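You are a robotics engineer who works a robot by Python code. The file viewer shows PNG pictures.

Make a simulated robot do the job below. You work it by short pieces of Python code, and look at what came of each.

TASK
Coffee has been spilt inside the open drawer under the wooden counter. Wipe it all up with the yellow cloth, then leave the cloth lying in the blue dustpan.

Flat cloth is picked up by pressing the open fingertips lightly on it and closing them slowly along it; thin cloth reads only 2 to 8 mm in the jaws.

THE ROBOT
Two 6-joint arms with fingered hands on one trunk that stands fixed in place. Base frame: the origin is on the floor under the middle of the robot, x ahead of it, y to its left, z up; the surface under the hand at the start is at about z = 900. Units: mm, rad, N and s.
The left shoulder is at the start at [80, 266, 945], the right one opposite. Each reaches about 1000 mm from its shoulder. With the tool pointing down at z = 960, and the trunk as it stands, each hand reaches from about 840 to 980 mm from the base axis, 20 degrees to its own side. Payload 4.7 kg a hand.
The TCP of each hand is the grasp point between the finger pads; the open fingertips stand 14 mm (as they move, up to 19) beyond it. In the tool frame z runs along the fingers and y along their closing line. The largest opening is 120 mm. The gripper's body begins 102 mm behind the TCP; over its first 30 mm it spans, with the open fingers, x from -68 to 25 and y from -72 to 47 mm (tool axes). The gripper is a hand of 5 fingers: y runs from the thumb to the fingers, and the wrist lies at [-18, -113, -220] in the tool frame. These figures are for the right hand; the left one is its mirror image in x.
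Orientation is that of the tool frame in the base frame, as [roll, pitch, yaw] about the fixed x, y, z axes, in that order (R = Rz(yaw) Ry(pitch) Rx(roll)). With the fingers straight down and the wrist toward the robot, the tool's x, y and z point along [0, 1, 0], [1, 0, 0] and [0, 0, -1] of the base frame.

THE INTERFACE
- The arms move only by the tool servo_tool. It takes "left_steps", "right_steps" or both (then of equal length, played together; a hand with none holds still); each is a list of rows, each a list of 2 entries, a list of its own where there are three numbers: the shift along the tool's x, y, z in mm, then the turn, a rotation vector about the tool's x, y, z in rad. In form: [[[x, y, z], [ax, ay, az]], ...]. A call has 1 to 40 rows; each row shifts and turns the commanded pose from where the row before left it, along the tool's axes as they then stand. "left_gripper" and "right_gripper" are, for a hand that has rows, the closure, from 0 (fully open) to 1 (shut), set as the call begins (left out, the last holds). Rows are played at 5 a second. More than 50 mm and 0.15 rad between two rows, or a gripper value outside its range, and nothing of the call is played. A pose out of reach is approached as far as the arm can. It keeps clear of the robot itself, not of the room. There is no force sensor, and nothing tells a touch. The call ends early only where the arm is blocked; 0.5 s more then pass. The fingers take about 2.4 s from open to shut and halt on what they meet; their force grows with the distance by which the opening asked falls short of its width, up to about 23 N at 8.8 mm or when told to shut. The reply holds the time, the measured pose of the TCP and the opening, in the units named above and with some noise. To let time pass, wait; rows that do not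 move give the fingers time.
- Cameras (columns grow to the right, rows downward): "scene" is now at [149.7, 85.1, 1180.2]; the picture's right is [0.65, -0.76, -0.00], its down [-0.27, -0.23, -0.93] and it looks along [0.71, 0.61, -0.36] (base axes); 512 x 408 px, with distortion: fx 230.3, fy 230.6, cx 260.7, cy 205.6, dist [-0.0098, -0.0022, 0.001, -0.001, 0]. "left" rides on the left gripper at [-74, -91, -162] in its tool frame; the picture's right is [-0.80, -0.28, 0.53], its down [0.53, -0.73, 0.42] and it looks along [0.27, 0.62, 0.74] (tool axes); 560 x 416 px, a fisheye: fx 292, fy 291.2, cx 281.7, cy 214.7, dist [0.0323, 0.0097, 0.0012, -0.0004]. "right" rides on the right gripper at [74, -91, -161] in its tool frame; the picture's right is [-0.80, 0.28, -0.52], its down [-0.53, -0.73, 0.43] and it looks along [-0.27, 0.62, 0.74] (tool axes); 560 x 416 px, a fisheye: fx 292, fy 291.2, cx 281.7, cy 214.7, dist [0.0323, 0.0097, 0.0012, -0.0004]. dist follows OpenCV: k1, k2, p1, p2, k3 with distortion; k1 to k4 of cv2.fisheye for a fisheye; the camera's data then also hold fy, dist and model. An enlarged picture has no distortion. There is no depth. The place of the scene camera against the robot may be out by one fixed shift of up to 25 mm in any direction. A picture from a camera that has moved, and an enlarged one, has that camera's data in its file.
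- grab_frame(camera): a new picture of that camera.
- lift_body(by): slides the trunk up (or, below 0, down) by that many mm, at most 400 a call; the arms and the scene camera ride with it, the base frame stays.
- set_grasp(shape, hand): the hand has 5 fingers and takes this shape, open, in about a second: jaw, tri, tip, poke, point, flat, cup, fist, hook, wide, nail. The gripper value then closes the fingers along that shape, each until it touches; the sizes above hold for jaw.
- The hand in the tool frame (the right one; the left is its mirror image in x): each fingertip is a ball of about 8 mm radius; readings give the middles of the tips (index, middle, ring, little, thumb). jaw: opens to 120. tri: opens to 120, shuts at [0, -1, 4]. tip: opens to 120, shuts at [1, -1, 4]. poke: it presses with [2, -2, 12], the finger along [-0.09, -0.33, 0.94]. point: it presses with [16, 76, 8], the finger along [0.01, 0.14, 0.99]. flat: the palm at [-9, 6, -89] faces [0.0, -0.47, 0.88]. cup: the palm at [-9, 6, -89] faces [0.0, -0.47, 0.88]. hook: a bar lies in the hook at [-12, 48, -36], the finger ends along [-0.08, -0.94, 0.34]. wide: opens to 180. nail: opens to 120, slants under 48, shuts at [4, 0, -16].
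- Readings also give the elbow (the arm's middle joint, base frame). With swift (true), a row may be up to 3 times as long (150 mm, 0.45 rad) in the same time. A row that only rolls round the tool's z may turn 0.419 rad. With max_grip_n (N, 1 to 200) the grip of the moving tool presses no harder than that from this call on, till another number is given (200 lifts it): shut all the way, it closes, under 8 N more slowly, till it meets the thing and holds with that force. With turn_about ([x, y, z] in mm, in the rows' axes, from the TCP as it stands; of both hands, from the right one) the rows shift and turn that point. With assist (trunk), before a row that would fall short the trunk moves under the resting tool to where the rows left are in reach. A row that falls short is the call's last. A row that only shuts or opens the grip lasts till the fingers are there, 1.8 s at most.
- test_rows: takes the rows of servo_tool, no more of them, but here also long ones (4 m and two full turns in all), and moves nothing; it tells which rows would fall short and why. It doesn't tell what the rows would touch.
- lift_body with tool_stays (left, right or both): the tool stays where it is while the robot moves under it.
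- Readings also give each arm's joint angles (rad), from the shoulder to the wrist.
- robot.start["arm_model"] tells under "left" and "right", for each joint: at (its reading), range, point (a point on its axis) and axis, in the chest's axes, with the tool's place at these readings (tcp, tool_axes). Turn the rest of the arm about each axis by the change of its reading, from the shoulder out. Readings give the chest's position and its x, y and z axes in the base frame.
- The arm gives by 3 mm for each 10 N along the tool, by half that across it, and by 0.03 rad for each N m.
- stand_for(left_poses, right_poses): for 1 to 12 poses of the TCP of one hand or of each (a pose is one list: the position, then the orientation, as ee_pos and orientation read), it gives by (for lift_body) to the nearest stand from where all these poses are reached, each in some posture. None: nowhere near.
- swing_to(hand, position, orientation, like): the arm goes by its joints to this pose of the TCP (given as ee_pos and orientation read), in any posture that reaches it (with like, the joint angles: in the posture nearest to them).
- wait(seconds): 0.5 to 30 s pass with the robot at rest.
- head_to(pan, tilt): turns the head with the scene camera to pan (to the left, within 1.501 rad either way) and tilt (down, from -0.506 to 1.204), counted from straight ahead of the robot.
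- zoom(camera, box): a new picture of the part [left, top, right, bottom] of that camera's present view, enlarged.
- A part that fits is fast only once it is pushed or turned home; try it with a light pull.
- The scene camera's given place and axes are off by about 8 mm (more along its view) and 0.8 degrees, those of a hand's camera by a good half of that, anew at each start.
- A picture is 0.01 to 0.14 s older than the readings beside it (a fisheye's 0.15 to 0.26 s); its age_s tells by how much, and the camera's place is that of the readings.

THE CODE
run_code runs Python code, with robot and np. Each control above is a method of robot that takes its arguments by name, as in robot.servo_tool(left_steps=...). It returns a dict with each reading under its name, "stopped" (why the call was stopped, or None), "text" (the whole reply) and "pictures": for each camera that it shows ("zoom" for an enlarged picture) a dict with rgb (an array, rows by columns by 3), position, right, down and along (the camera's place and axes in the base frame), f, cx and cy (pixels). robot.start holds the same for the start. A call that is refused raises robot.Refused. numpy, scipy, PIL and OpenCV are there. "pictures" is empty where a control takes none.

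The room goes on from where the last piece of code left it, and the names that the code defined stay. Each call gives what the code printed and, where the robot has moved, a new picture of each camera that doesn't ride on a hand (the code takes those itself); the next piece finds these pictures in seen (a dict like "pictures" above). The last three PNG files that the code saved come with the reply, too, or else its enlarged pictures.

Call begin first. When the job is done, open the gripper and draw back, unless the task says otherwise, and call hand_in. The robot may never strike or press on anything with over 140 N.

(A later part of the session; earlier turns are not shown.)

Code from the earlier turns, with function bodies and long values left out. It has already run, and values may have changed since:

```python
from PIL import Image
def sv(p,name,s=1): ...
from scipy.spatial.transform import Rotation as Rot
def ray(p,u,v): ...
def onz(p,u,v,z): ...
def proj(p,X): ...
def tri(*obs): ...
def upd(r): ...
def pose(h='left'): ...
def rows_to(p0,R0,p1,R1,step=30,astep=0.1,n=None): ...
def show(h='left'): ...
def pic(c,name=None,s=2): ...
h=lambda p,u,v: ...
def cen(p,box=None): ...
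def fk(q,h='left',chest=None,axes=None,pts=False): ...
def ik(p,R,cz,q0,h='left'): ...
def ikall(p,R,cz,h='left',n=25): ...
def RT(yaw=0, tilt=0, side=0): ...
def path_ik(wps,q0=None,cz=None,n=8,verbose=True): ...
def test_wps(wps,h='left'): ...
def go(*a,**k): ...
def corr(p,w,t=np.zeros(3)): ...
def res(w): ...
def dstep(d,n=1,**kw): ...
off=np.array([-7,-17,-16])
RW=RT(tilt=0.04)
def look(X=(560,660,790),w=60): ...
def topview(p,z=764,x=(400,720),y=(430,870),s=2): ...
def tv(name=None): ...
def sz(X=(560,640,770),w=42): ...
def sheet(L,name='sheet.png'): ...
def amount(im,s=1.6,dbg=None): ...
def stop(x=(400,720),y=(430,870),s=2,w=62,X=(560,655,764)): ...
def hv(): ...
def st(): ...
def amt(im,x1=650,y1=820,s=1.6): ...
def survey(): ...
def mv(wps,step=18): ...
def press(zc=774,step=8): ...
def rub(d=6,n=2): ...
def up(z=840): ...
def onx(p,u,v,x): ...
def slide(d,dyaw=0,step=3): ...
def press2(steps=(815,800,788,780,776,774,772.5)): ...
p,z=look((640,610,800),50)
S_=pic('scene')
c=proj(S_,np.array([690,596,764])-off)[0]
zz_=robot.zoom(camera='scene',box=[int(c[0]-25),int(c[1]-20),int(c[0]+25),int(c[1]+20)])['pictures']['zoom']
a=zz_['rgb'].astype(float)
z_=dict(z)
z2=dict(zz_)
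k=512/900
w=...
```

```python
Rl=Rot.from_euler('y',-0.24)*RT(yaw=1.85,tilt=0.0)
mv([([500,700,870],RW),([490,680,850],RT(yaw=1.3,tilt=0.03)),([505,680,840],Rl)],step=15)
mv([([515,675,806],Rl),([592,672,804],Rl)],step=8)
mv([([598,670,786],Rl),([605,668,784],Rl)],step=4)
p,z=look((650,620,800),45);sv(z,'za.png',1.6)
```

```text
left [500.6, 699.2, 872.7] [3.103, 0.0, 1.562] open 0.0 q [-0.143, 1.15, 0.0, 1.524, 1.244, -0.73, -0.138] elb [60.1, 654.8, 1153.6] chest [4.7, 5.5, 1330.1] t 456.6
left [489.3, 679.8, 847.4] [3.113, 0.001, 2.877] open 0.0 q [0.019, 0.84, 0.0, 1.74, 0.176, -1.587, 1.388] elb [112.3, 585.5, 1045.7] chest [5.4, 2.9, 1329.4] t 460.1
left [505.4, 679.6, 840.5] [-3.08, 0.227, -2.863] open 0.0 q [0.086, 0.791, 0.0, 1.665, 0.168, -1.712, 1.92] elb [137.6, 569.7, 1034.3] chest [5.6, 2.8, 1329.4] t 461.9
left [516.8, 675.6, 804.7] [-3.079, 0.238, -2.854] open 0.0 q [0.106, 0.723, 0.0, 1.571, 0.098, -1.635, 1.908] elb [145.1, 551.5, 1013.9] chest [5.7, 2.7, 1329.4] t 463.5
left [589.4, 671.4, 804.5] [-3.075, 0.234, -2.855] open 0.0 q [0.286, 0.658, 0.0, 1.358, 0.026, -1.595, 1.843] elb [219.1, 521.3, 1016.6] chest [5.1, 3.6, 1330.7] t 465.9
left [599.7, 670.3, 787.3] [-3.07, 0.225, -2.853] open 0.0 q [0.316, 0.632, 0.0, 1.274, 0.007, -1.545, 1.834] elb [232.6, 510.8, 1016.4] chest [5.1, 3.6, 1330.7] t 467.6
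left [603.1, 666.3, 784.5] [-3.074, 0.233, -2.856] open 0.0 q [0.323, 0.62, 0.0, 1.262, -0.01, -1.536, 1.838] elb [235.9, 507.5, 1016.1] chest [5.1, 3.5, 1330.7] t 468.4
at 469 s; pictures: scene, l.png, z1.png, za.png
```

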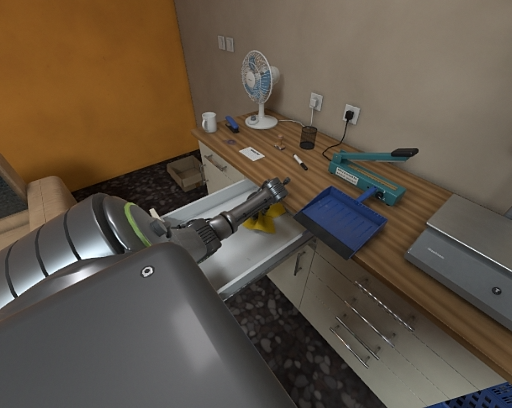

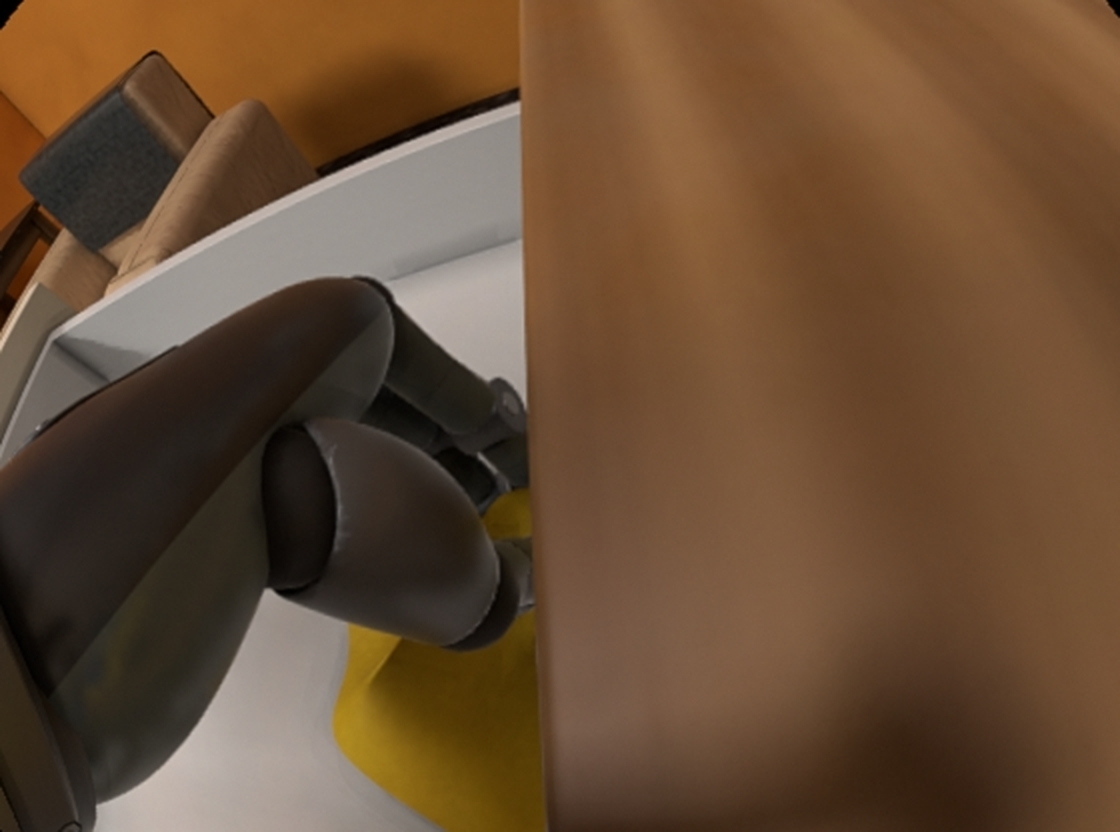

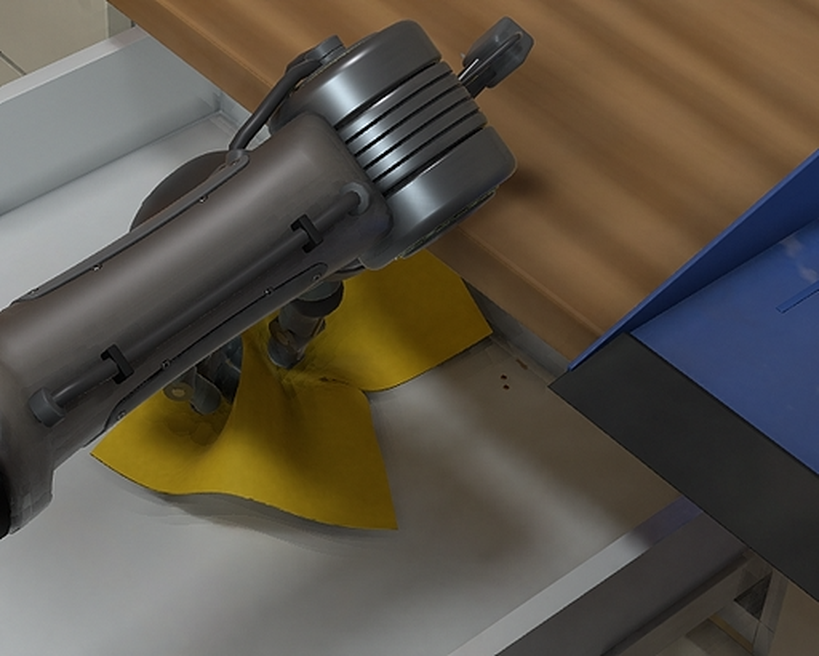

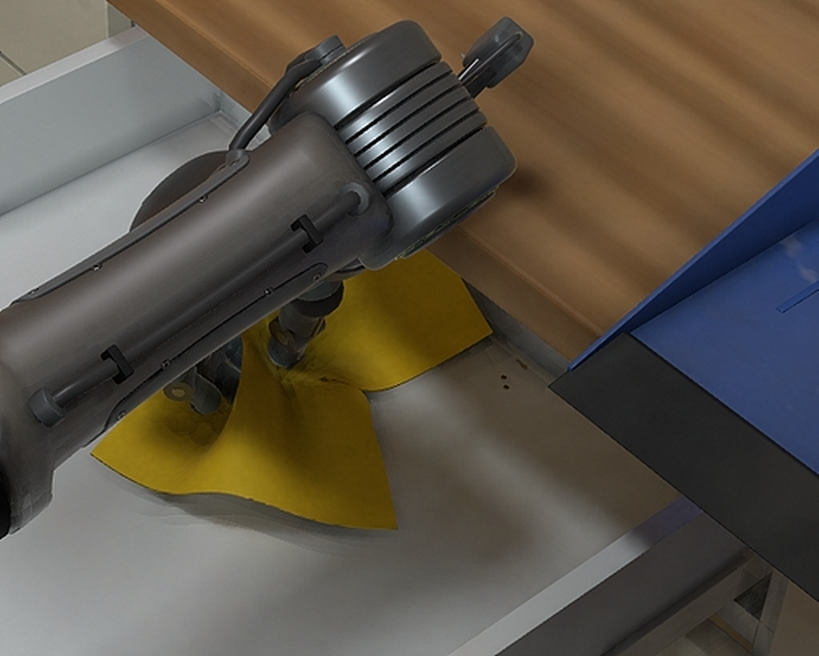

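```python
slide([0,-30,-1],0,1.5)
upd(robot.wait(seconds=2))
p,z=look((650,600,800),45);sv(z,'za.png',1.6)
slide([0,-33,0],0,1.5)
upd(robot.wait(seconds=2))
mv([([570,602,785],Rot.from_euler('y',-0.1)*RT(yaw=1.4,tilt=0.03)),([500,600,786],RT(yaw=0.6,tilt=0.03))],step=3)
up(845)
mv([([520,700,890],RW),([540,760,930],RW)])
robot.wait(seconds=0.5)
im=survey()
S_=pic('scene');c=proj(S_,np.array([680,580,764])-off)[0]
zz_=robot.zoom(camera='scene',box=[int(c[0]-30),int(c[1]-24),int(c[0]+30),int(c[1]+24)])['pictures']['zoom']
a=zz_['rgb'].astype(float);Image.fromarray(np.clip(a*1.6,0,255).astype(np.uint8)).resize((900,720)).save('z2.png')
```

```text
left [605.5, 637.3, 783.9] [-3.074, 0.233, -2.856] open 0.0 q [0.318, 0.576, 0.0, 1.318, -0.054, -1.585, 1.852] elb [237.1, 487.4, 1001.4] chest [5.0, 3.4, 1330.7] t 473.2
left [605.2, 604.8, 782.5] [-3.074, 0.233, -2.856] open 0.0 q [0.311, 0.524, 0.0, 1.375, -0.103, -1.639, 1.861] elb [235.7, 470.8, 991.1] chest [5.0, 3.2, 1330.7] t 480.1
left [569.4, 602.6, 786.2] [3.099, 0.096, 2.973] open 0.0 q [0.18, 0.543, 0.0, 1.557, -0.127, -1.541, 1.44] elb [179.2, 485.3, 977.4] chest [4.6, 3.3, 1330.7] t 485.0
left [499.6, 598.7, 784.8] [3.108, 0.004, 2.176] open 0.0 q [-0.105, 0.74, 0.0, 1.766, 0.265, -1.107, 0.81] elb [57.1, 555.3, 1014.0] chest [5.1, 2.9, 1330.3] t 490.4
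left [501.1, 600.3, 847.1] [3.106, 0.004, 2.175] open 0.0 q [-0.103, 0.855, 0.0, 1.895, 0.347, -1.222, 0.881] elb [64.1, 590.4, 1048.9] chest [5.0, 3.0, 1330.3] t 493.2
left [519.5, 701.8, 887.0] [3.109, -0.004, 1.565] open 0.0 q [-0.086, 1.155, 0.0, 1.506, 1.239, -0.784, -0.129] elb [74.0, 658.0, 1154.5] chest [5.1, 4.0, 1330.1] t 495.3
left [542.8, 759.3, 931.2] [3.098, -0.002, 1.573] open 0.0 q [0.012, 1.223, 0.0, 1.321, 1.424, -0.827, -0.312] elb [102.8, 668.3, 1187.0] chest [5.4, 4.2, 1330.0] t 496.7
at 497 s; pictures: scene, z1.png, top2.png, z2.png
```

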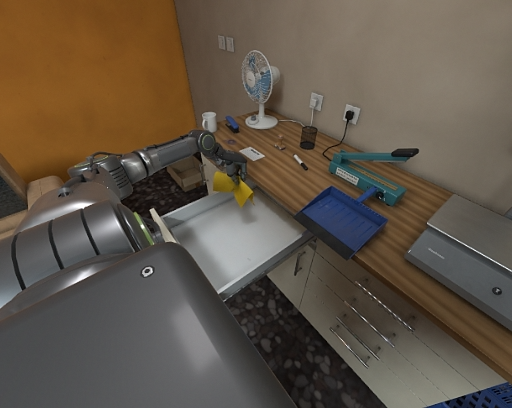

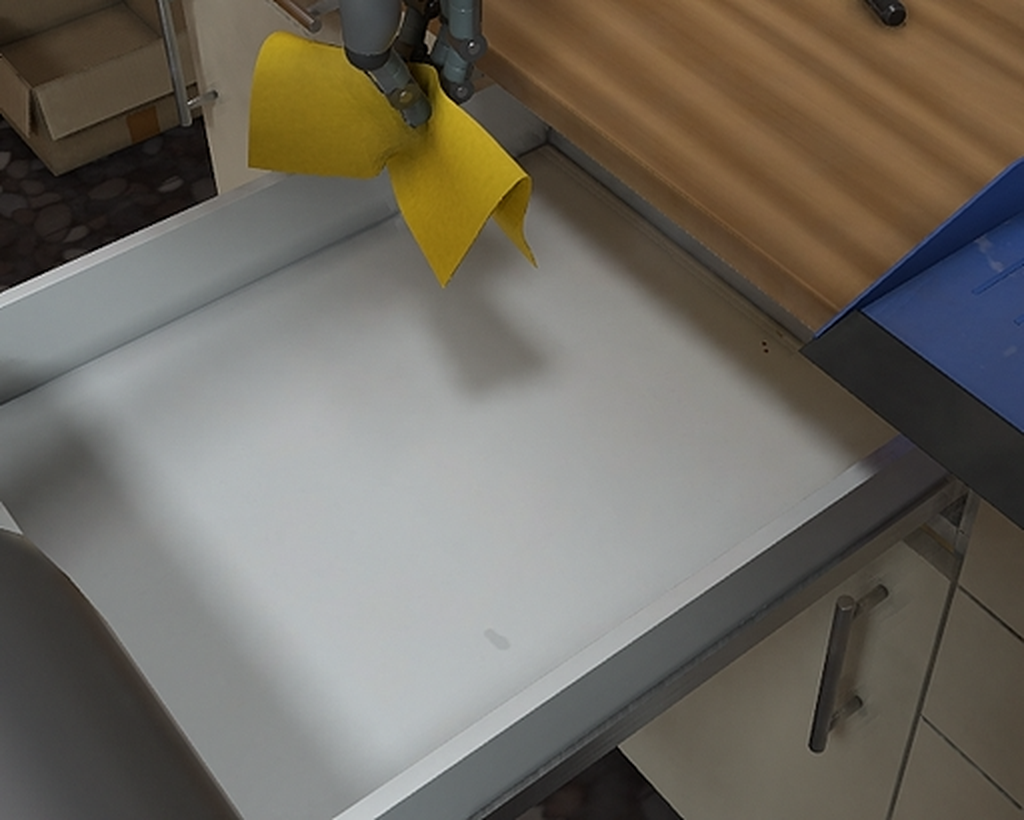

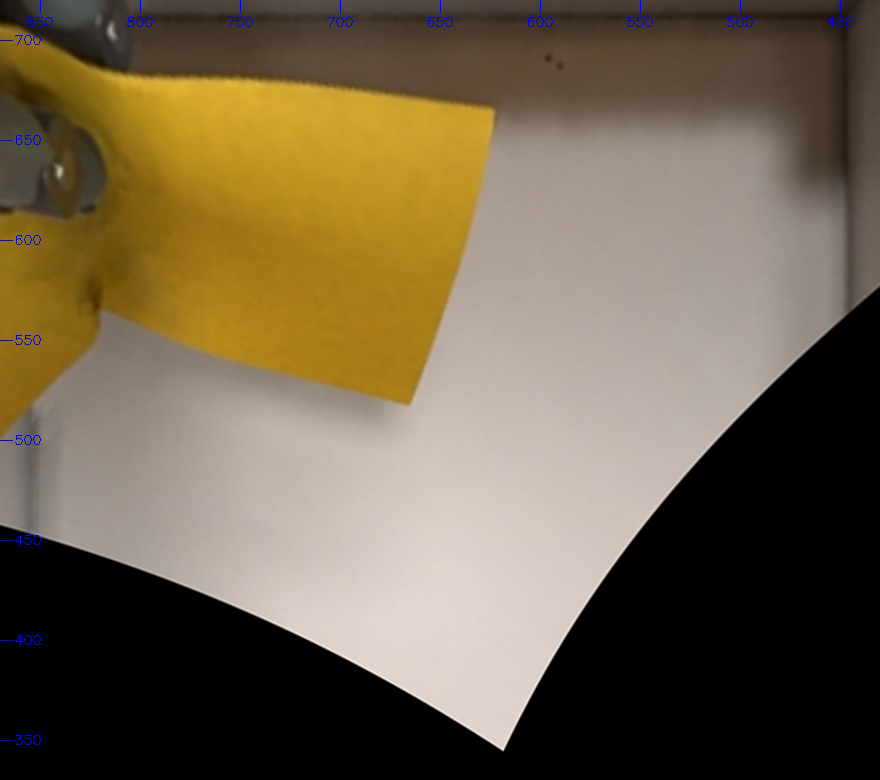

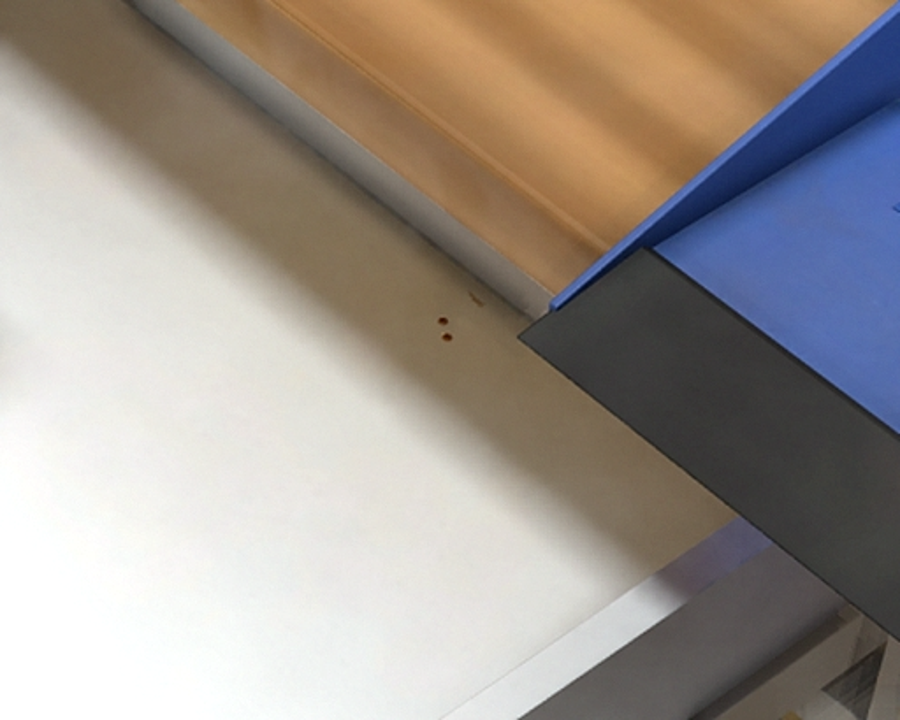

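```python
Rl=Rot.from_euler('y',-0.08)*RT(yaw=1.85,tilt=0.0)
w=[([500,700,870],RW),([490,680,850],RT(yaw=1.3,tilt=0.03)),([505,680,840],Rl),([515,675,820],Rl),([588,668,818],Rl),([594,666,790],Rl),([594,666,779],Rl),([594,602,779],Rl)]
print(test_wps(w).split('\n')[0])
for P_,R_ in w[4:]:
    print('cam',np.array(P_)+R_.apply([-74,-91,-162]),'thumb',np.array(P_)+R_.apply([-26,-40,-70]),np.array(P_)+R_.apply([-20,-72,-105]))
mv(w[:3],step=15);mv(w[3:5],step=8);mv(w[5:6],step=5)
press2((783,780,778,776))
p,z=look((650,620,800),45)
```

```text
every row is in reach
cam [670.96 600.92 987.17] thumb [618.31 636.71 890.65] [618.55 604.3  925.79]
cam [676.96 598.92 959.17] thumb [624.31 634.71 862.65] [624.55 602.3  897.79]
cam [676.96 598.92 948.17] thumb [624.31 634.71 851.65] [624.55 602.3  886.79]
cam [676.96 534.92 948.17] thumb [624.31 570.71 851.65] [624.55 538.3  886.79]
left [498.7, 698.1, 869.5] [3.102, 0.002, 1.575] open 0.0 q [-0.15, 1.148, 0.0, 1.527, 1.236, -0.724, -0.122] elb [56.4, 658.0, 1153.7] chest [4.8, 3.9, 1330.1] t 499.2
left [489.1, 680.2, 849.3] [3.111, -0.003, 2.864] open 0.0 q [0.016, 0.848, 0.0, 1.747, 0.187, -1.585, 1.382] elb [112.2, 587.4, 1047.2] chest [4.0, 3.3, 1330.8] t 502.4
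left [502.8, 681.0, 840.0] [-3.118, 0.079, -2.862] open 0.0 q [0.168, 0.768, 0.0, 1.583, 0.138, -1.838, 1.794] elb [167.6, 559.5, 1032.3] chest [4.1, 3.3, 1330.8] t 504.3
left [517.6, 673.7, 819.6] [-3.118, 0.079, -2.864] open 0.0 q [0.197, 0.716, 0.0, 1.515, 0.082, -1.798, 1.777] elb [183.1, 542.0, 1021.4] chest [4.3, 3.1, 1330.8] t 505.6
left [587.0, 668.9, 819.0] [-3.117, 0.078, -2.853] open 0.0 q [0.374, 0.649, 0.0, 1.285, -0.003, -1.74, 1.726] elb [256.5, 514.4, 1031.7] chest [6.0, 3.5, 1330.0] t 507.9
left [593.8, 667.8, 790.1] [-3.124, 0.076, -2.86] open 0.0 q [0.389, 0.609, 0.0, 1.189, -0.051, -1.656, 1.73] elb [261.3, 495.9, 1024.2] chest [5.8, 3.6, 1330.0] t 509.6
cmd 776
left [593.6, 667.1, 778.7] [-3.126, 0.081, -2.86] open 0.0 q [0.389, 0.599, 0.0, 1.157, -0.063, -1.621, 1.737] elb [261.7, 494.0, 1020.1] chest [4.0, 4.2, 1329.2] t 512.5
at 513 s; pictures: scene, l.png, z1.png
```

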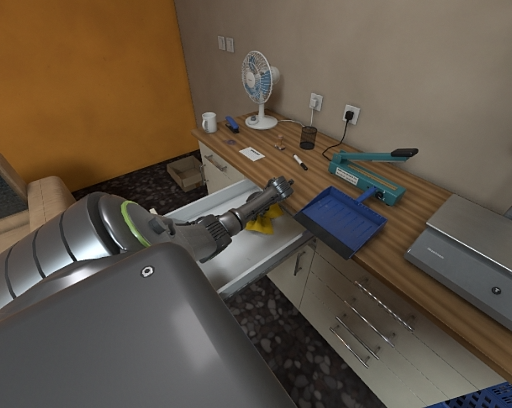

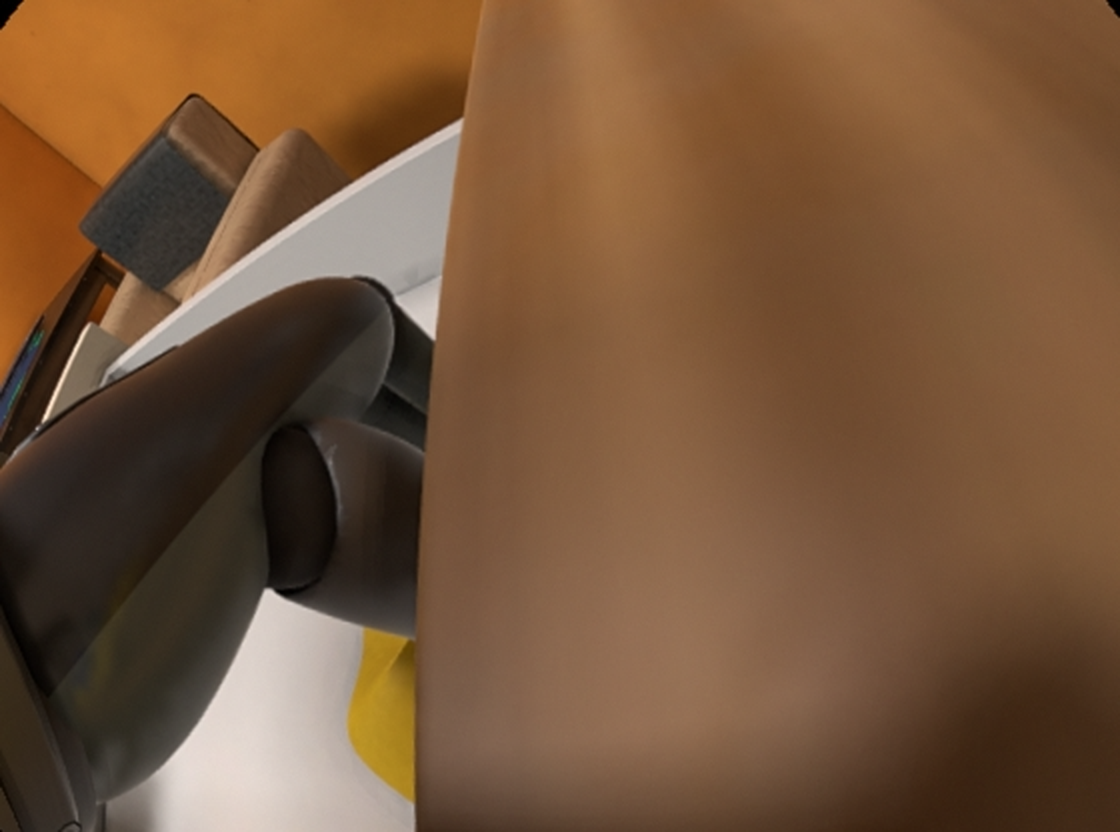

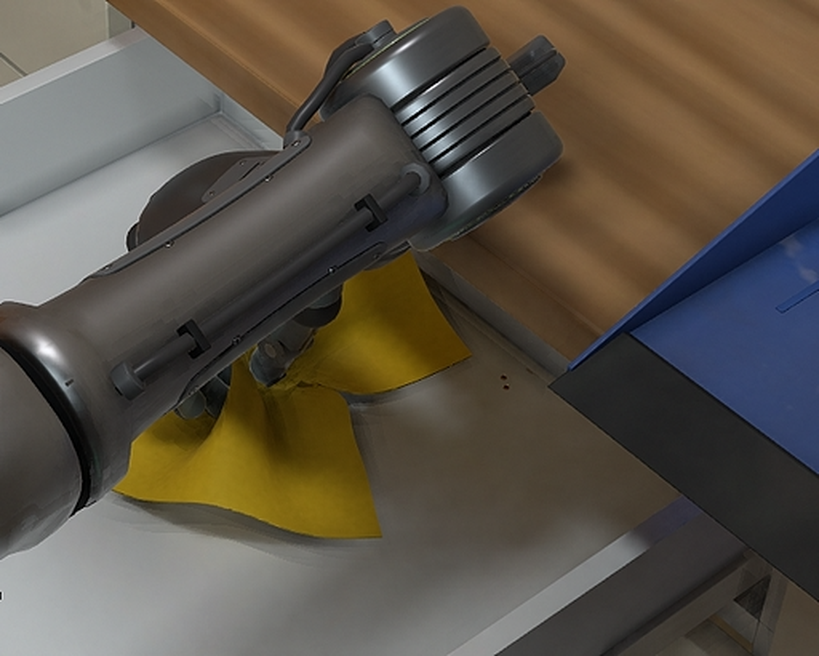

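```python
z_=dict(z);z_['position']=z['position']+off;k=512/819
print(onz(z_,472*k,356*k,765),onz(z_,503*k,377*k,765),onz(z_,507*k,388*k,765))
Rl2=Rot.from_euler('y',-0.11)*RT(yaw=1.92,tilt=0.0)
p0,R0=pose()
upd(robot.servo_tool(left_steps=rows_to(p0,R0,p0+[4,0,1],Rl2,n=5)));show()
slide([0,-22,0],0,1.5)
p,z=look((650,600,800),40);sv(z,'za.png',1.6)
slide([0,-16,0],0,1.5)
upd(robot.wait(seconds=2))
p,z=look((650,600,800),40)
```

```text
[686.98 616.1  765.  ] [688.76 594.87 765.  ] [684.84 587.79 765.  ]
left [597.4, 667.3, 779.5] [-3.107, 0.101, -2.79] open 0.0 q [0.41, 0.599, 0.0, 1.124, -0.045, -1.63, 1.801] elb [271.4, 493.0, 1026.1] chest [4.1, 4.3, 1329.2] t 514.4
left [596.9, 643.8, 777.2] [-3.107, 0.102, -2.79] open 0.0 q [0.398, 0.567, 0.0, 1.18, -0.072, -1.676, 1.815] elb [265.7, 483.5, 1014.2] chest [4.3, 4.3, 1329.2] t 517.9
left [598.6, 628.7, 777.5] [-3.105, 0.099, -2.79] open 0.0 q [0.394, 0.546, 0.0, 1.213, -0.091, -1.705, 1.822] elb [268.5, 475.4, 1008.0] chest [4.5, 4.5, 1329.2] t 520.5
at 523 s; pictures: scene, za.png, l.png, z1.png
```

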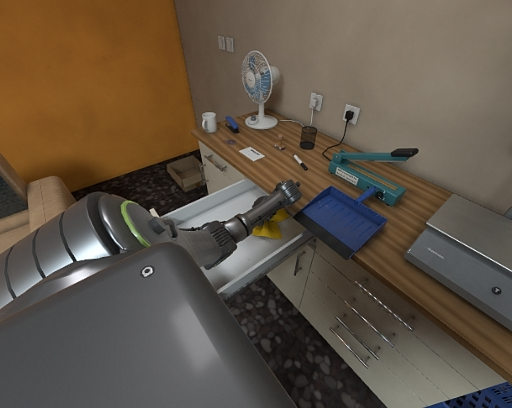

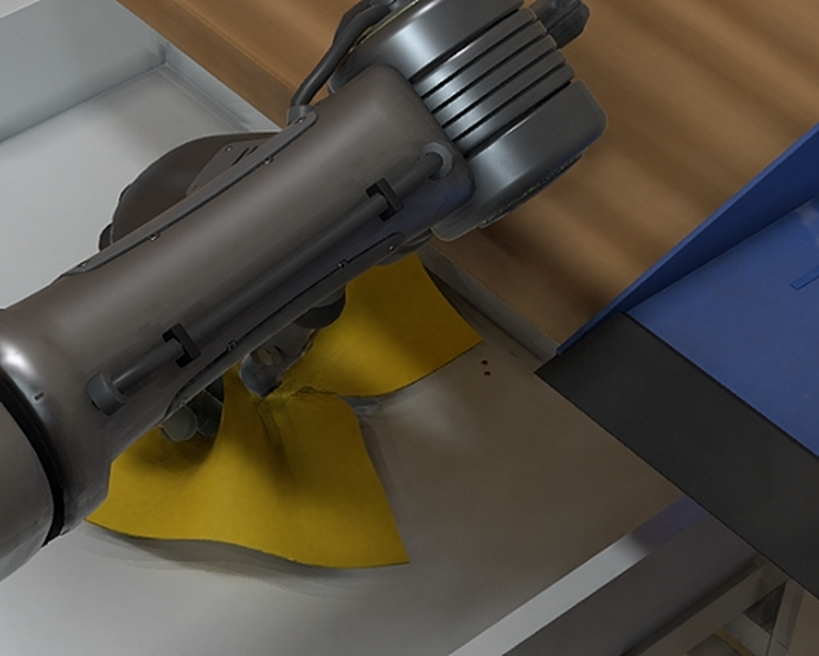

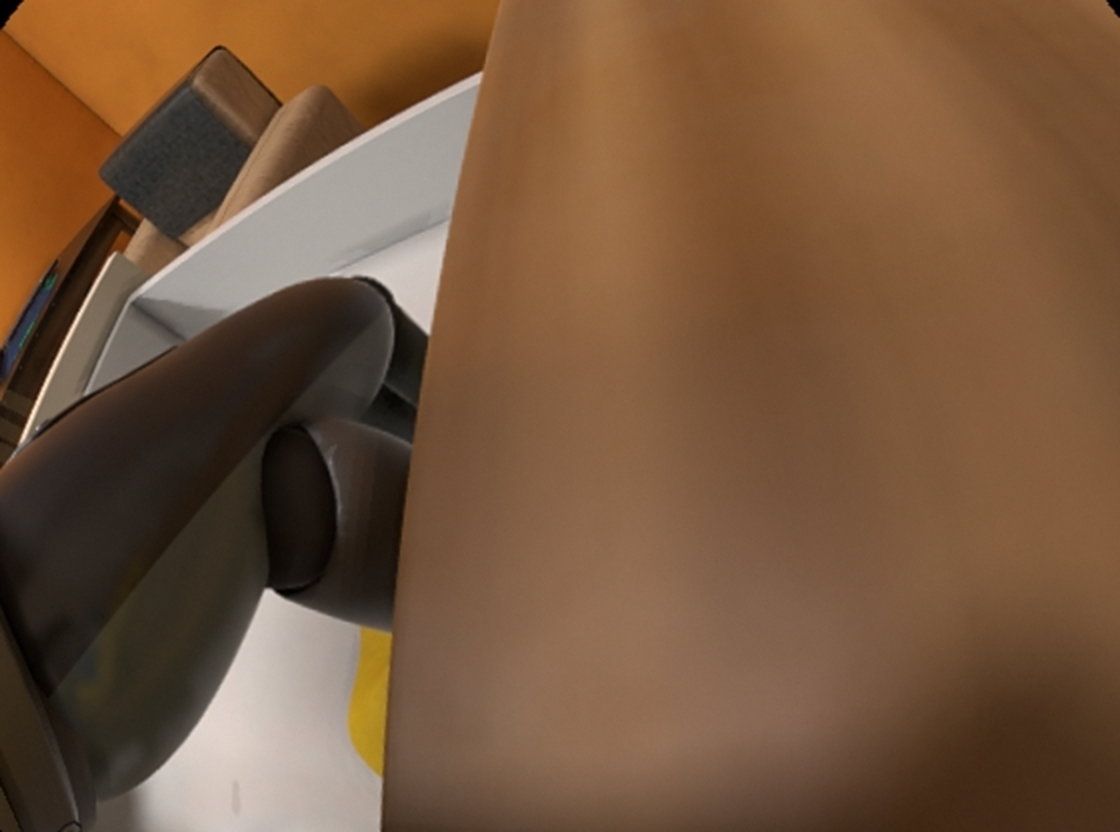

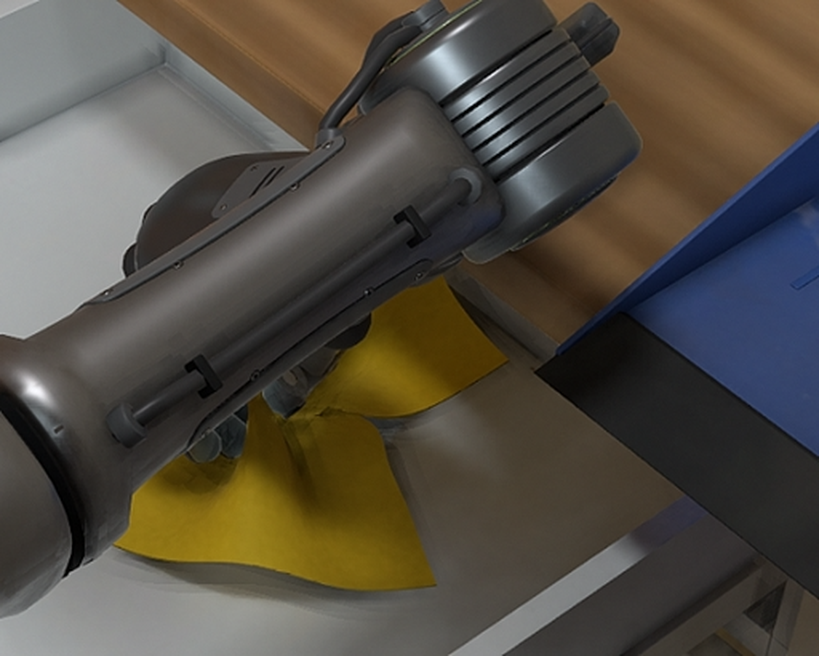

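```python
slide([0,-14,0],0,1.5)
upd(robot.wait(seconds=2))
slide([-1,6,12],0,2)
slide([0,-16,0],0,1.5)
upd(robot.wait(seconds=1))
mv([([570,602,788],Rot.from_euler('y',-0.05)*RT(yaw=1.4,tilt=0.03)),([500,600,786],RT(yaw=0.6,tilt=0.03))],step=3)
up(845)
mv([([520,700,890],RW),([540,760,930],RW)])
robot.wait(seconds=0.5)
im=survey()
S_=pic('scene');c=proj(S_,np.array([680,580,764])-off)[0]
zz_=robot.zoom(camera='scene',box=[int(c[0]-30),int(c[1]-24),int(c[0]+30),int(c[1]+24)])['pictures']['zoom']
a=zz_['rgb'].astype(float);Image.fromarray(np.clip(a*1.6,0,255).astype(np.uint8)).resize((900,720)).save('z2.png')
```

```text
left [596.2, 613.4, 777.7] [-3.105, 0.099, -2.79] open 0.0 q [0.387, 0.525, 0.0, 1.244, -0.108, -1.731, 1.829] elb [268.3, 468.6, 1003.8] chest [4.5, 4.4, 1329.2] t 524.8
left [595.9, 620.5, 788.2] [-3.105, 0.097, -2.788] open 0.0 q [0.386, 0.545, 0.0, 1.265, -0.091, -1.751, 1.82] elb [265.6, 476.3, 1006.9] chest [5.8, 3.4, 1330.1] t 529.1
left [596.5, 604.1, 789.5] [-3.105, 0.097, -2.788] open 0.0 q [0.384, 0.52, 0.0, 1.293, -0.113, -1.778, 1.826] elb [265.8, 465.1, 1002.9] chest [5.7, 3.3, 1330.1] t 531.8
left [568.5, 601.1, 786.2] [3.105, 0.056, 2.966] open 0.0 q [0.197, 0.541, 0.0, 1.545, -0.126, -1.573, 1.403] elb [189.2, 481.0, 980.5] chest [5.3, 3.4, 1330.1] t 535.5
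left [501.9, 599.8, 787.5] [3.112, -0.001, 2.172] open 0.0 q [-0.099, 0.742, 0.0, 1.77, 0.269, -1.119, 0.803] elb [61.5, 554.9, 1013.7] chest [5.1, 2.5, 1330.2] t 540.6
left [501.7, 598.2, 843.5] [3.11, -0.002, 2.172] open 0.0 q [-0.096, 0.846, 0.0, 1.89, 0.344, -1.23, 0.869] elb [61.4, 585.7, 1043.9] chest [5.2, 2.6, 1330.2] t 543.3
left [518.4, 703.6, 890.8] [3.109, -0.001, 1.569] open 0.0 q [-0.089, 1.164, 0.0, 1.506, 1.244, -0.784, -0.122] elb [75.6, 660.2, 1160.7] chest [4.3, 4.3, 1330.8] t 545.5
left [542.1, 760.5, 929.1] [3.101, 0.002, 1.571] open 0.0 q [0.016, 1.22, 0.0, 1.311, 1.433, -0.833, -0.326] elb [105.4, 666.4, 1183.6] chest [4.5, 4.5, 1330.8] t 547.2
at 548 s; pictures: scene, z1.png, top2.png, z2.png
```

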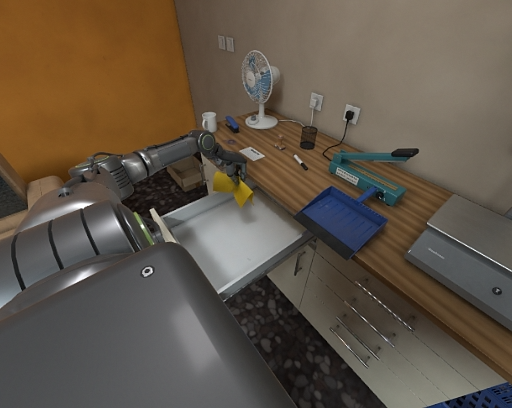

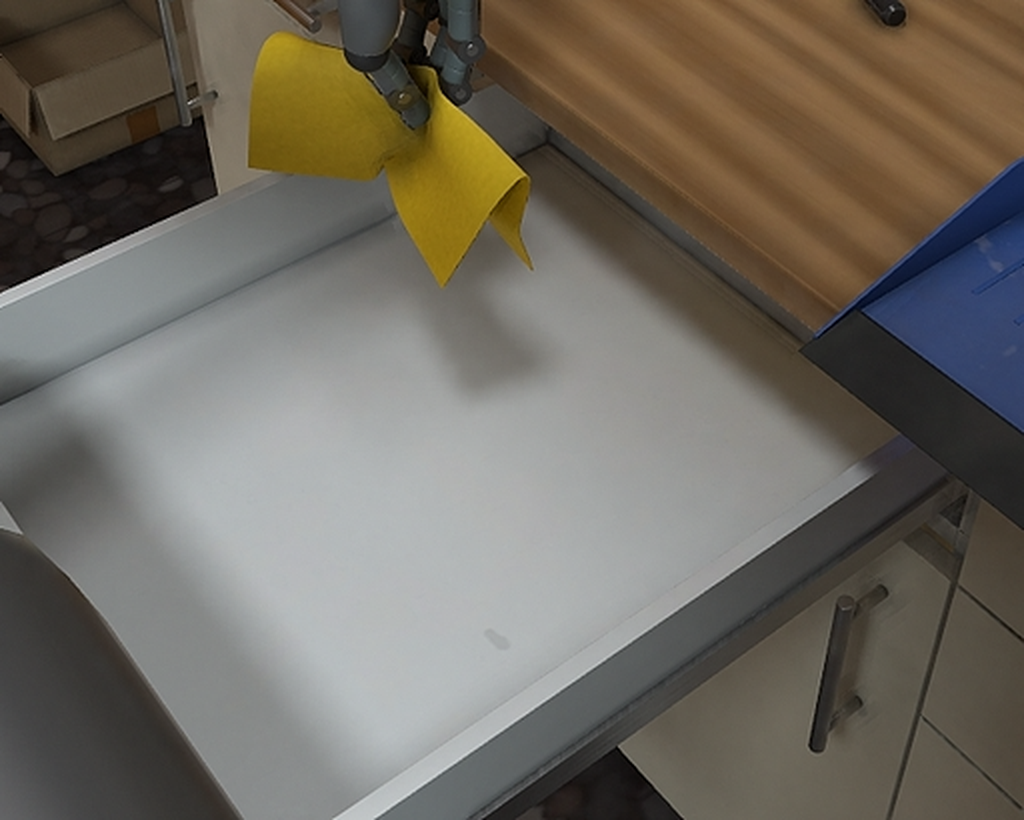

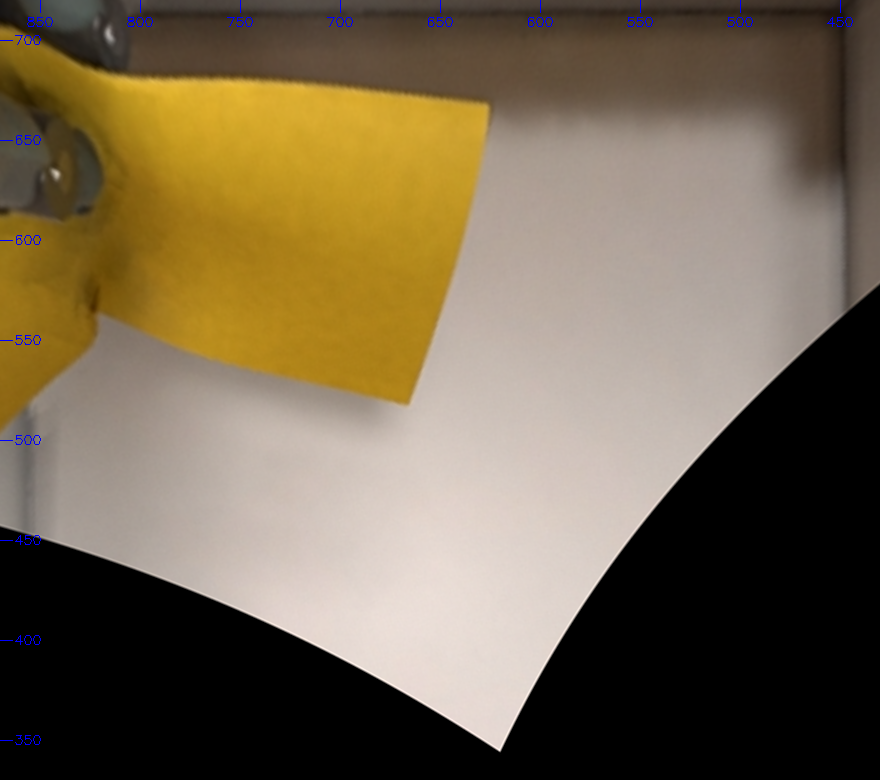

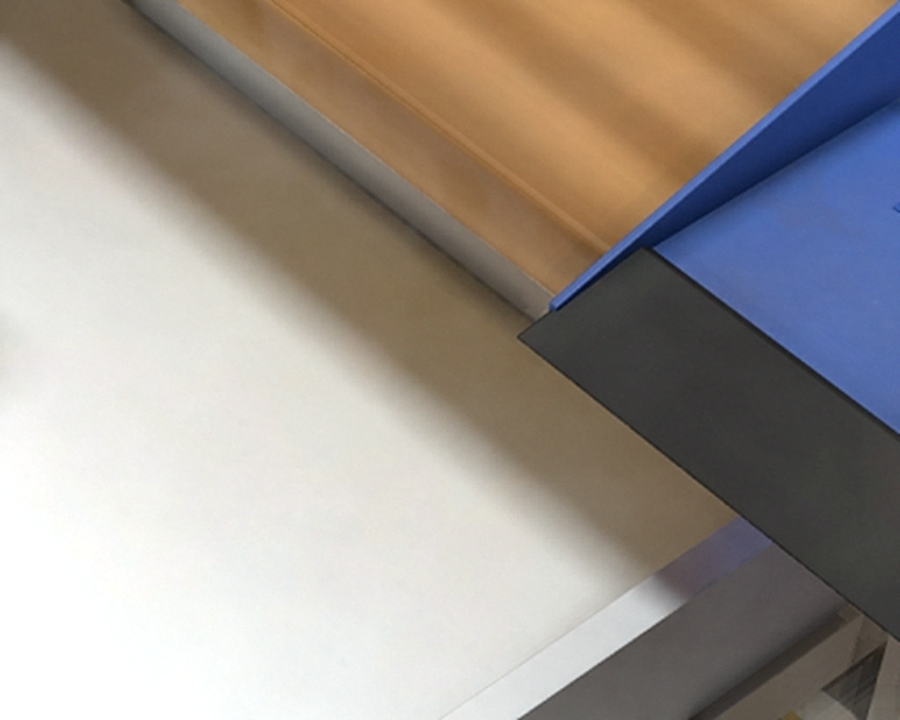

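```python
w=[([500,650,880],RW),([470,565,842],RW),([470,565,778],RW),([395,565,778],RW),([395,565,850],RW)]
print(test_wps(w).split('\n')[0]);path_ik(w,n=1)
mv(w[:2])
press2()
slide([-72,0,0],0,2.5)
upd(robot.wait(seconds=2))
slide([0,25,0],0,2.5)
up(850)
mv([([400,640,880],RW)])
robot.wait(seconds=0.5)
pA=pic('left','l.png')
mv([([500,640,870],RW)])
robot.wait(seconds=0.5)
pB=pic('left','l2.png')
im,z=stop(x=(230,720),y=(430,870),s=1.8,X=(470,650,764),w=86);Image.fromarray(im).save('top.png')
```

```text
every row is in reach
[500. 650. 880.] [-0.16  1.12  0.    1.67  1.07 -0.78  0.06] 0.0 [  54.  654. 1144.]
[470. 565. 842.] [-0.22  0.96  0.    1.88  0.78 -0.87  0.25] 0.0 [  23.  618. 1087.]
[470. 565. 778.] [-0.2   0.82  0.    1.74  0.75 -0.81  0.09] 0.0 [  24.  580. 1041.]
[395. 565. 778.] [-0.39  0.88  0.    1.86  0.73 -0.7   0.17] 0.0 [ -44.  594. 1075.]
[395. 565. 850.] [-0.44  1.08  0.    2.02  0.73 -0.72  0.4 ] 0.0 [ -39.  640. 1147.]
left [500.1, 647.2, 880.5] [3.101, 0.0, 1.573] open 0.0 q [-0.171, 1.134, 0.0, 1.7, 1.059, -0.775, 0.096] elb [51.0, 654.2, 1151.0] chest [4.2, 4.1, 1330.8] t 549.9
left [470.4, 566.0, 841.5] [3.101, 0.0, 1.573] open 0.0 q [-0.23, 0.969, 0.0, 1.888, 0.778, -0.859, 0.257] elb [19.3, 618.3, 1092.3] chest [3.6, 2.7, 1330.0] t 551.7
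cmd 776
left [469.6, 565.1, 779.1] [3.101, 0.001, 1.571] open 0.0 q [-0.213, 0.831, 0.0, 1.758, 0.75, -0.805, 0.103] elb [19.2, 582.5, 1045.1] chest [3.3, 2.4, 1330.1] t 556.6
left [397.7, 565.1, 779.0] [3.098, -0.001, 1.57] open 0.0 q [-0.394, 0.89, 0.0, 1.871, 0.73, -0.702, 0.178] elb [-45.7, 596.1, 1078.6] chest [4.1, 2.3, 1330.0] t 562.7
left [397.5, 590.2, 779.4] [3.1, 0.001, 1.571] open 0.0 q [-0.396, 0.934, 0.0, 1.812, 0.813, -0.651, 0.126] elb [-41.9, 608.6, 1091.4] chest [4.1, 2.3, 1330.0] t 567.1
left [396.9, 589.5, 851.6] [3.1, 0.0, 1.57] open 0.0 q [-0.463, 1.138, 0.0, 1.972, 0.789, -0.653, 0.382] elb [-37.0, 649.8, 1170.9] chest [4.4, 2.8, 1329.9] t 569.8
left [398.8, 638.1, 879.0] [3.101, 0.004, 1.571] open 0.0 q [-0.511, 1.304, 0.0, 1.885, 0.979, -0.506, 0.325] elb [-26.3, 673.8, 1233.2] chest [3.8, 4.2, 1331.1] t 571.3
left [501.7, 641.4, 871.4] [3.103, 0.004, 1.571] open 0.0 q [-0.159, 1.103, 0.0, 1.695, 1.035, -0.789, 0.089] elb [52.8, 649.1, 1137.8] chest [4.3, 4.1, 1331.1] t 573.7
at 574 s; pictures: scene, l.png, l2.png, top.png
```

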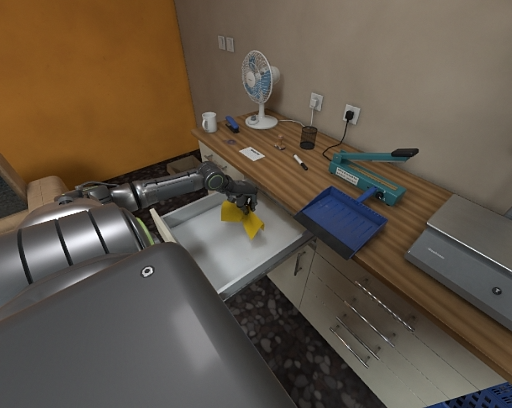

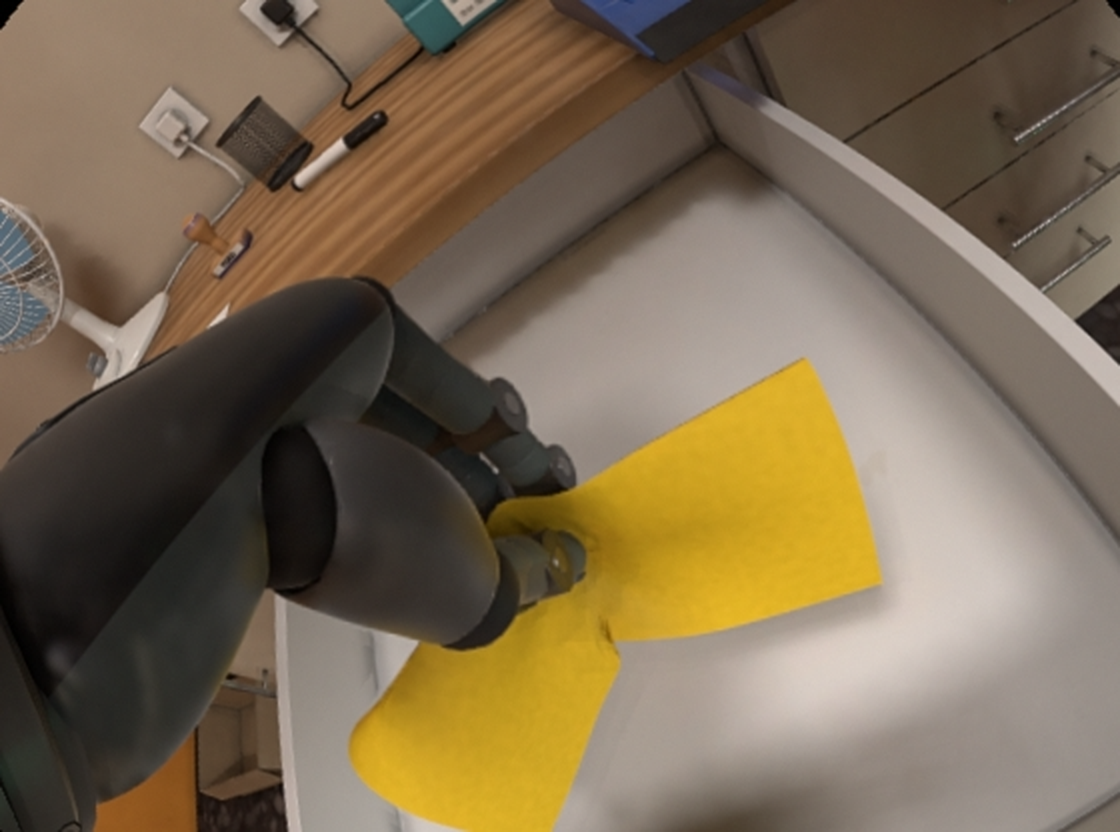

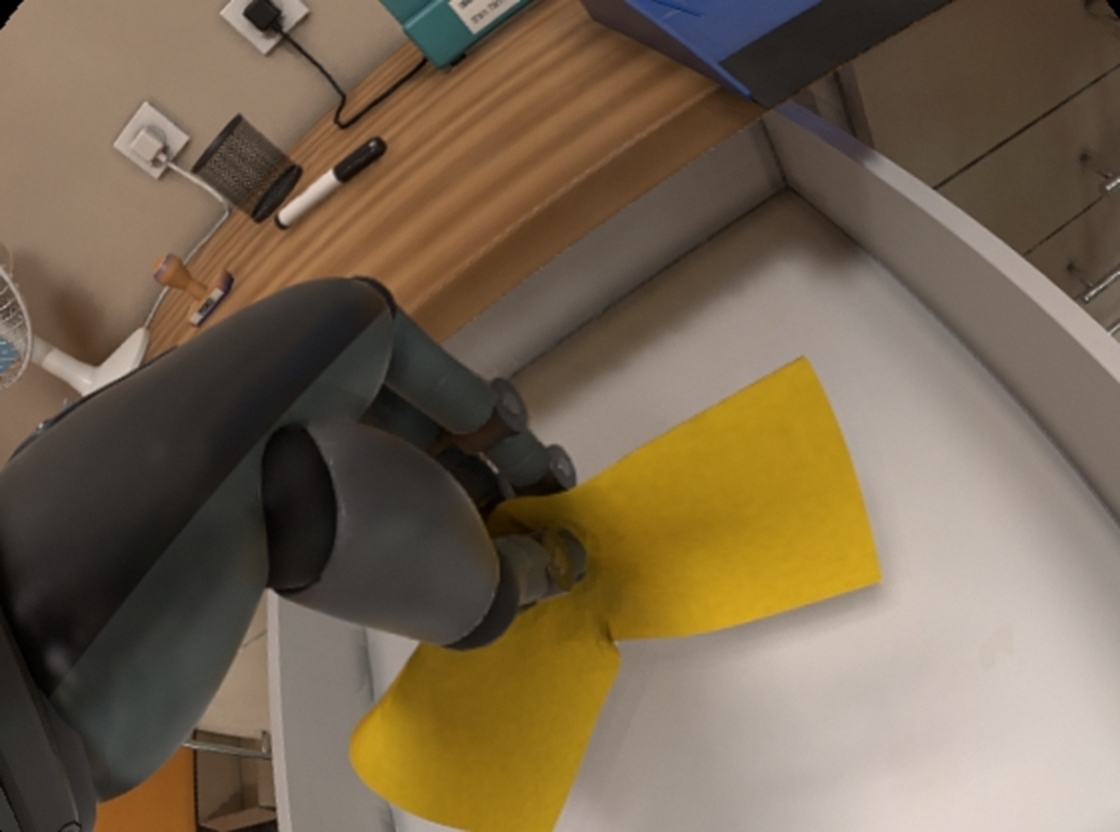

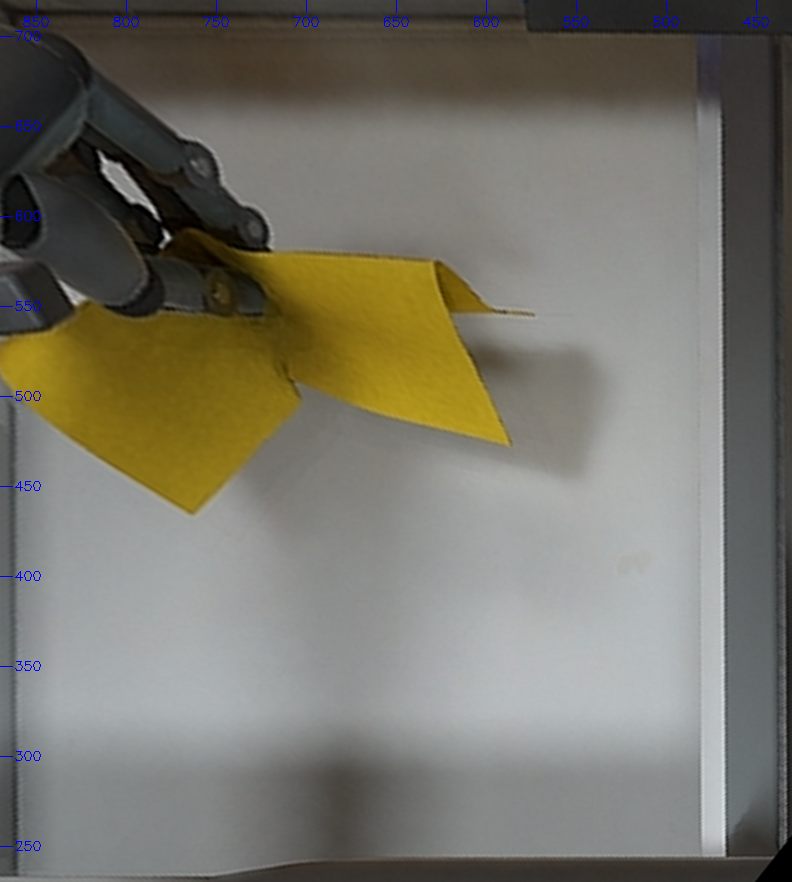

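```python
RP=RT(tilt=0.08)
w=[([510,640,1010],RW),([600,540,1050],RW),([730,368,1050],RP),([733,366,940],RP)]
print(test_wps(w).split('\n')[0]);path_ik(w,n=2)
mv(w[:3],step=18)
upd(robot.wait(seconds=0.5))
p,z=look((720,370,960),70)
im,z2=stop(x=(230,720),y=(430,870),s=1.8,X=(470,650,764),w=86);Image.fromarray(im).save('top.png')
```

```text
every row is in reach
[506. 641. 941.] [-0.16  1.26  0.    1.77  1.11 -0.8   0.2 ] 0.0 [  59.  675. 1197.]
[ 510.  640. 1010.] [-0.19  1.45  0.    1.83  1.22 -0.76  0.3 ] 0.0 [  66.  693. 1277.]
[ 555.  590. 1030.] [ 0.04  1.29  0.    1.88  1.08 -1.05  0.36] 0.0 [ 114.  678. 1213.]
[ 600.  540. 1050.] [ 0.25  1.11  0.    1.89  0.96 -1.3   0.37] 0.0 [ 181.  646. 1159.]
[ 665.  454. 1050.] [ 0.46  0.8   0.    1.87  0.71 -1.53  0.34] 0.0 [ 276.  559. 1087.]
[ 730.  368. 1050.] [ 0.62  0.53  0.    1.76  0.45 -1.62  0.26] 0.0 [ 351.  456. 1059.]
[732. 367. 995.] [ 0.55  0.48  0.    1.72  0.4  -1.51  0.22] 0.0 [ 329.  442. 1031.]
[733. 366. 940.] [ 0.49  0.43  0.    1.65  0.36 -1.39  0.17] 0.0 [ 310.  427. 1008.]
left [509.0, 640.3, 1009.5] [3.108, -0.005, 1.571] open 0.0 q [-0.201, 1.47, 0.0, 1.85, 1.213, -0.754, 0.326] elb [61.9, 690.6, 1286.3] chest [3.8, 4.9, 1329.8] t 576.4
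left [600.6, 539.1, 1051.7] [3.097, -0.006, 1.571] open 0.0 q [0.244, 1.129, 0.0, 1.915, 0.963, -1.293, 0.393] elb [176.3, 648.3, 1165.0] chest [4.9, 3.8, 1329.3] t 578.6
left [731.6, 368.1, 1051.5] [3.063, 0.004, 1.572] open 0.0 q [0.618, 0.543, 0.0, 1.784, 0.463, -1.632, 0.272] elb [348.8, 457.0, 1060.8] chest [6.2, 1.8, 1329.5] t 581.6
at 582 s; pictures: scene, l.png, z1.png, top.png
```

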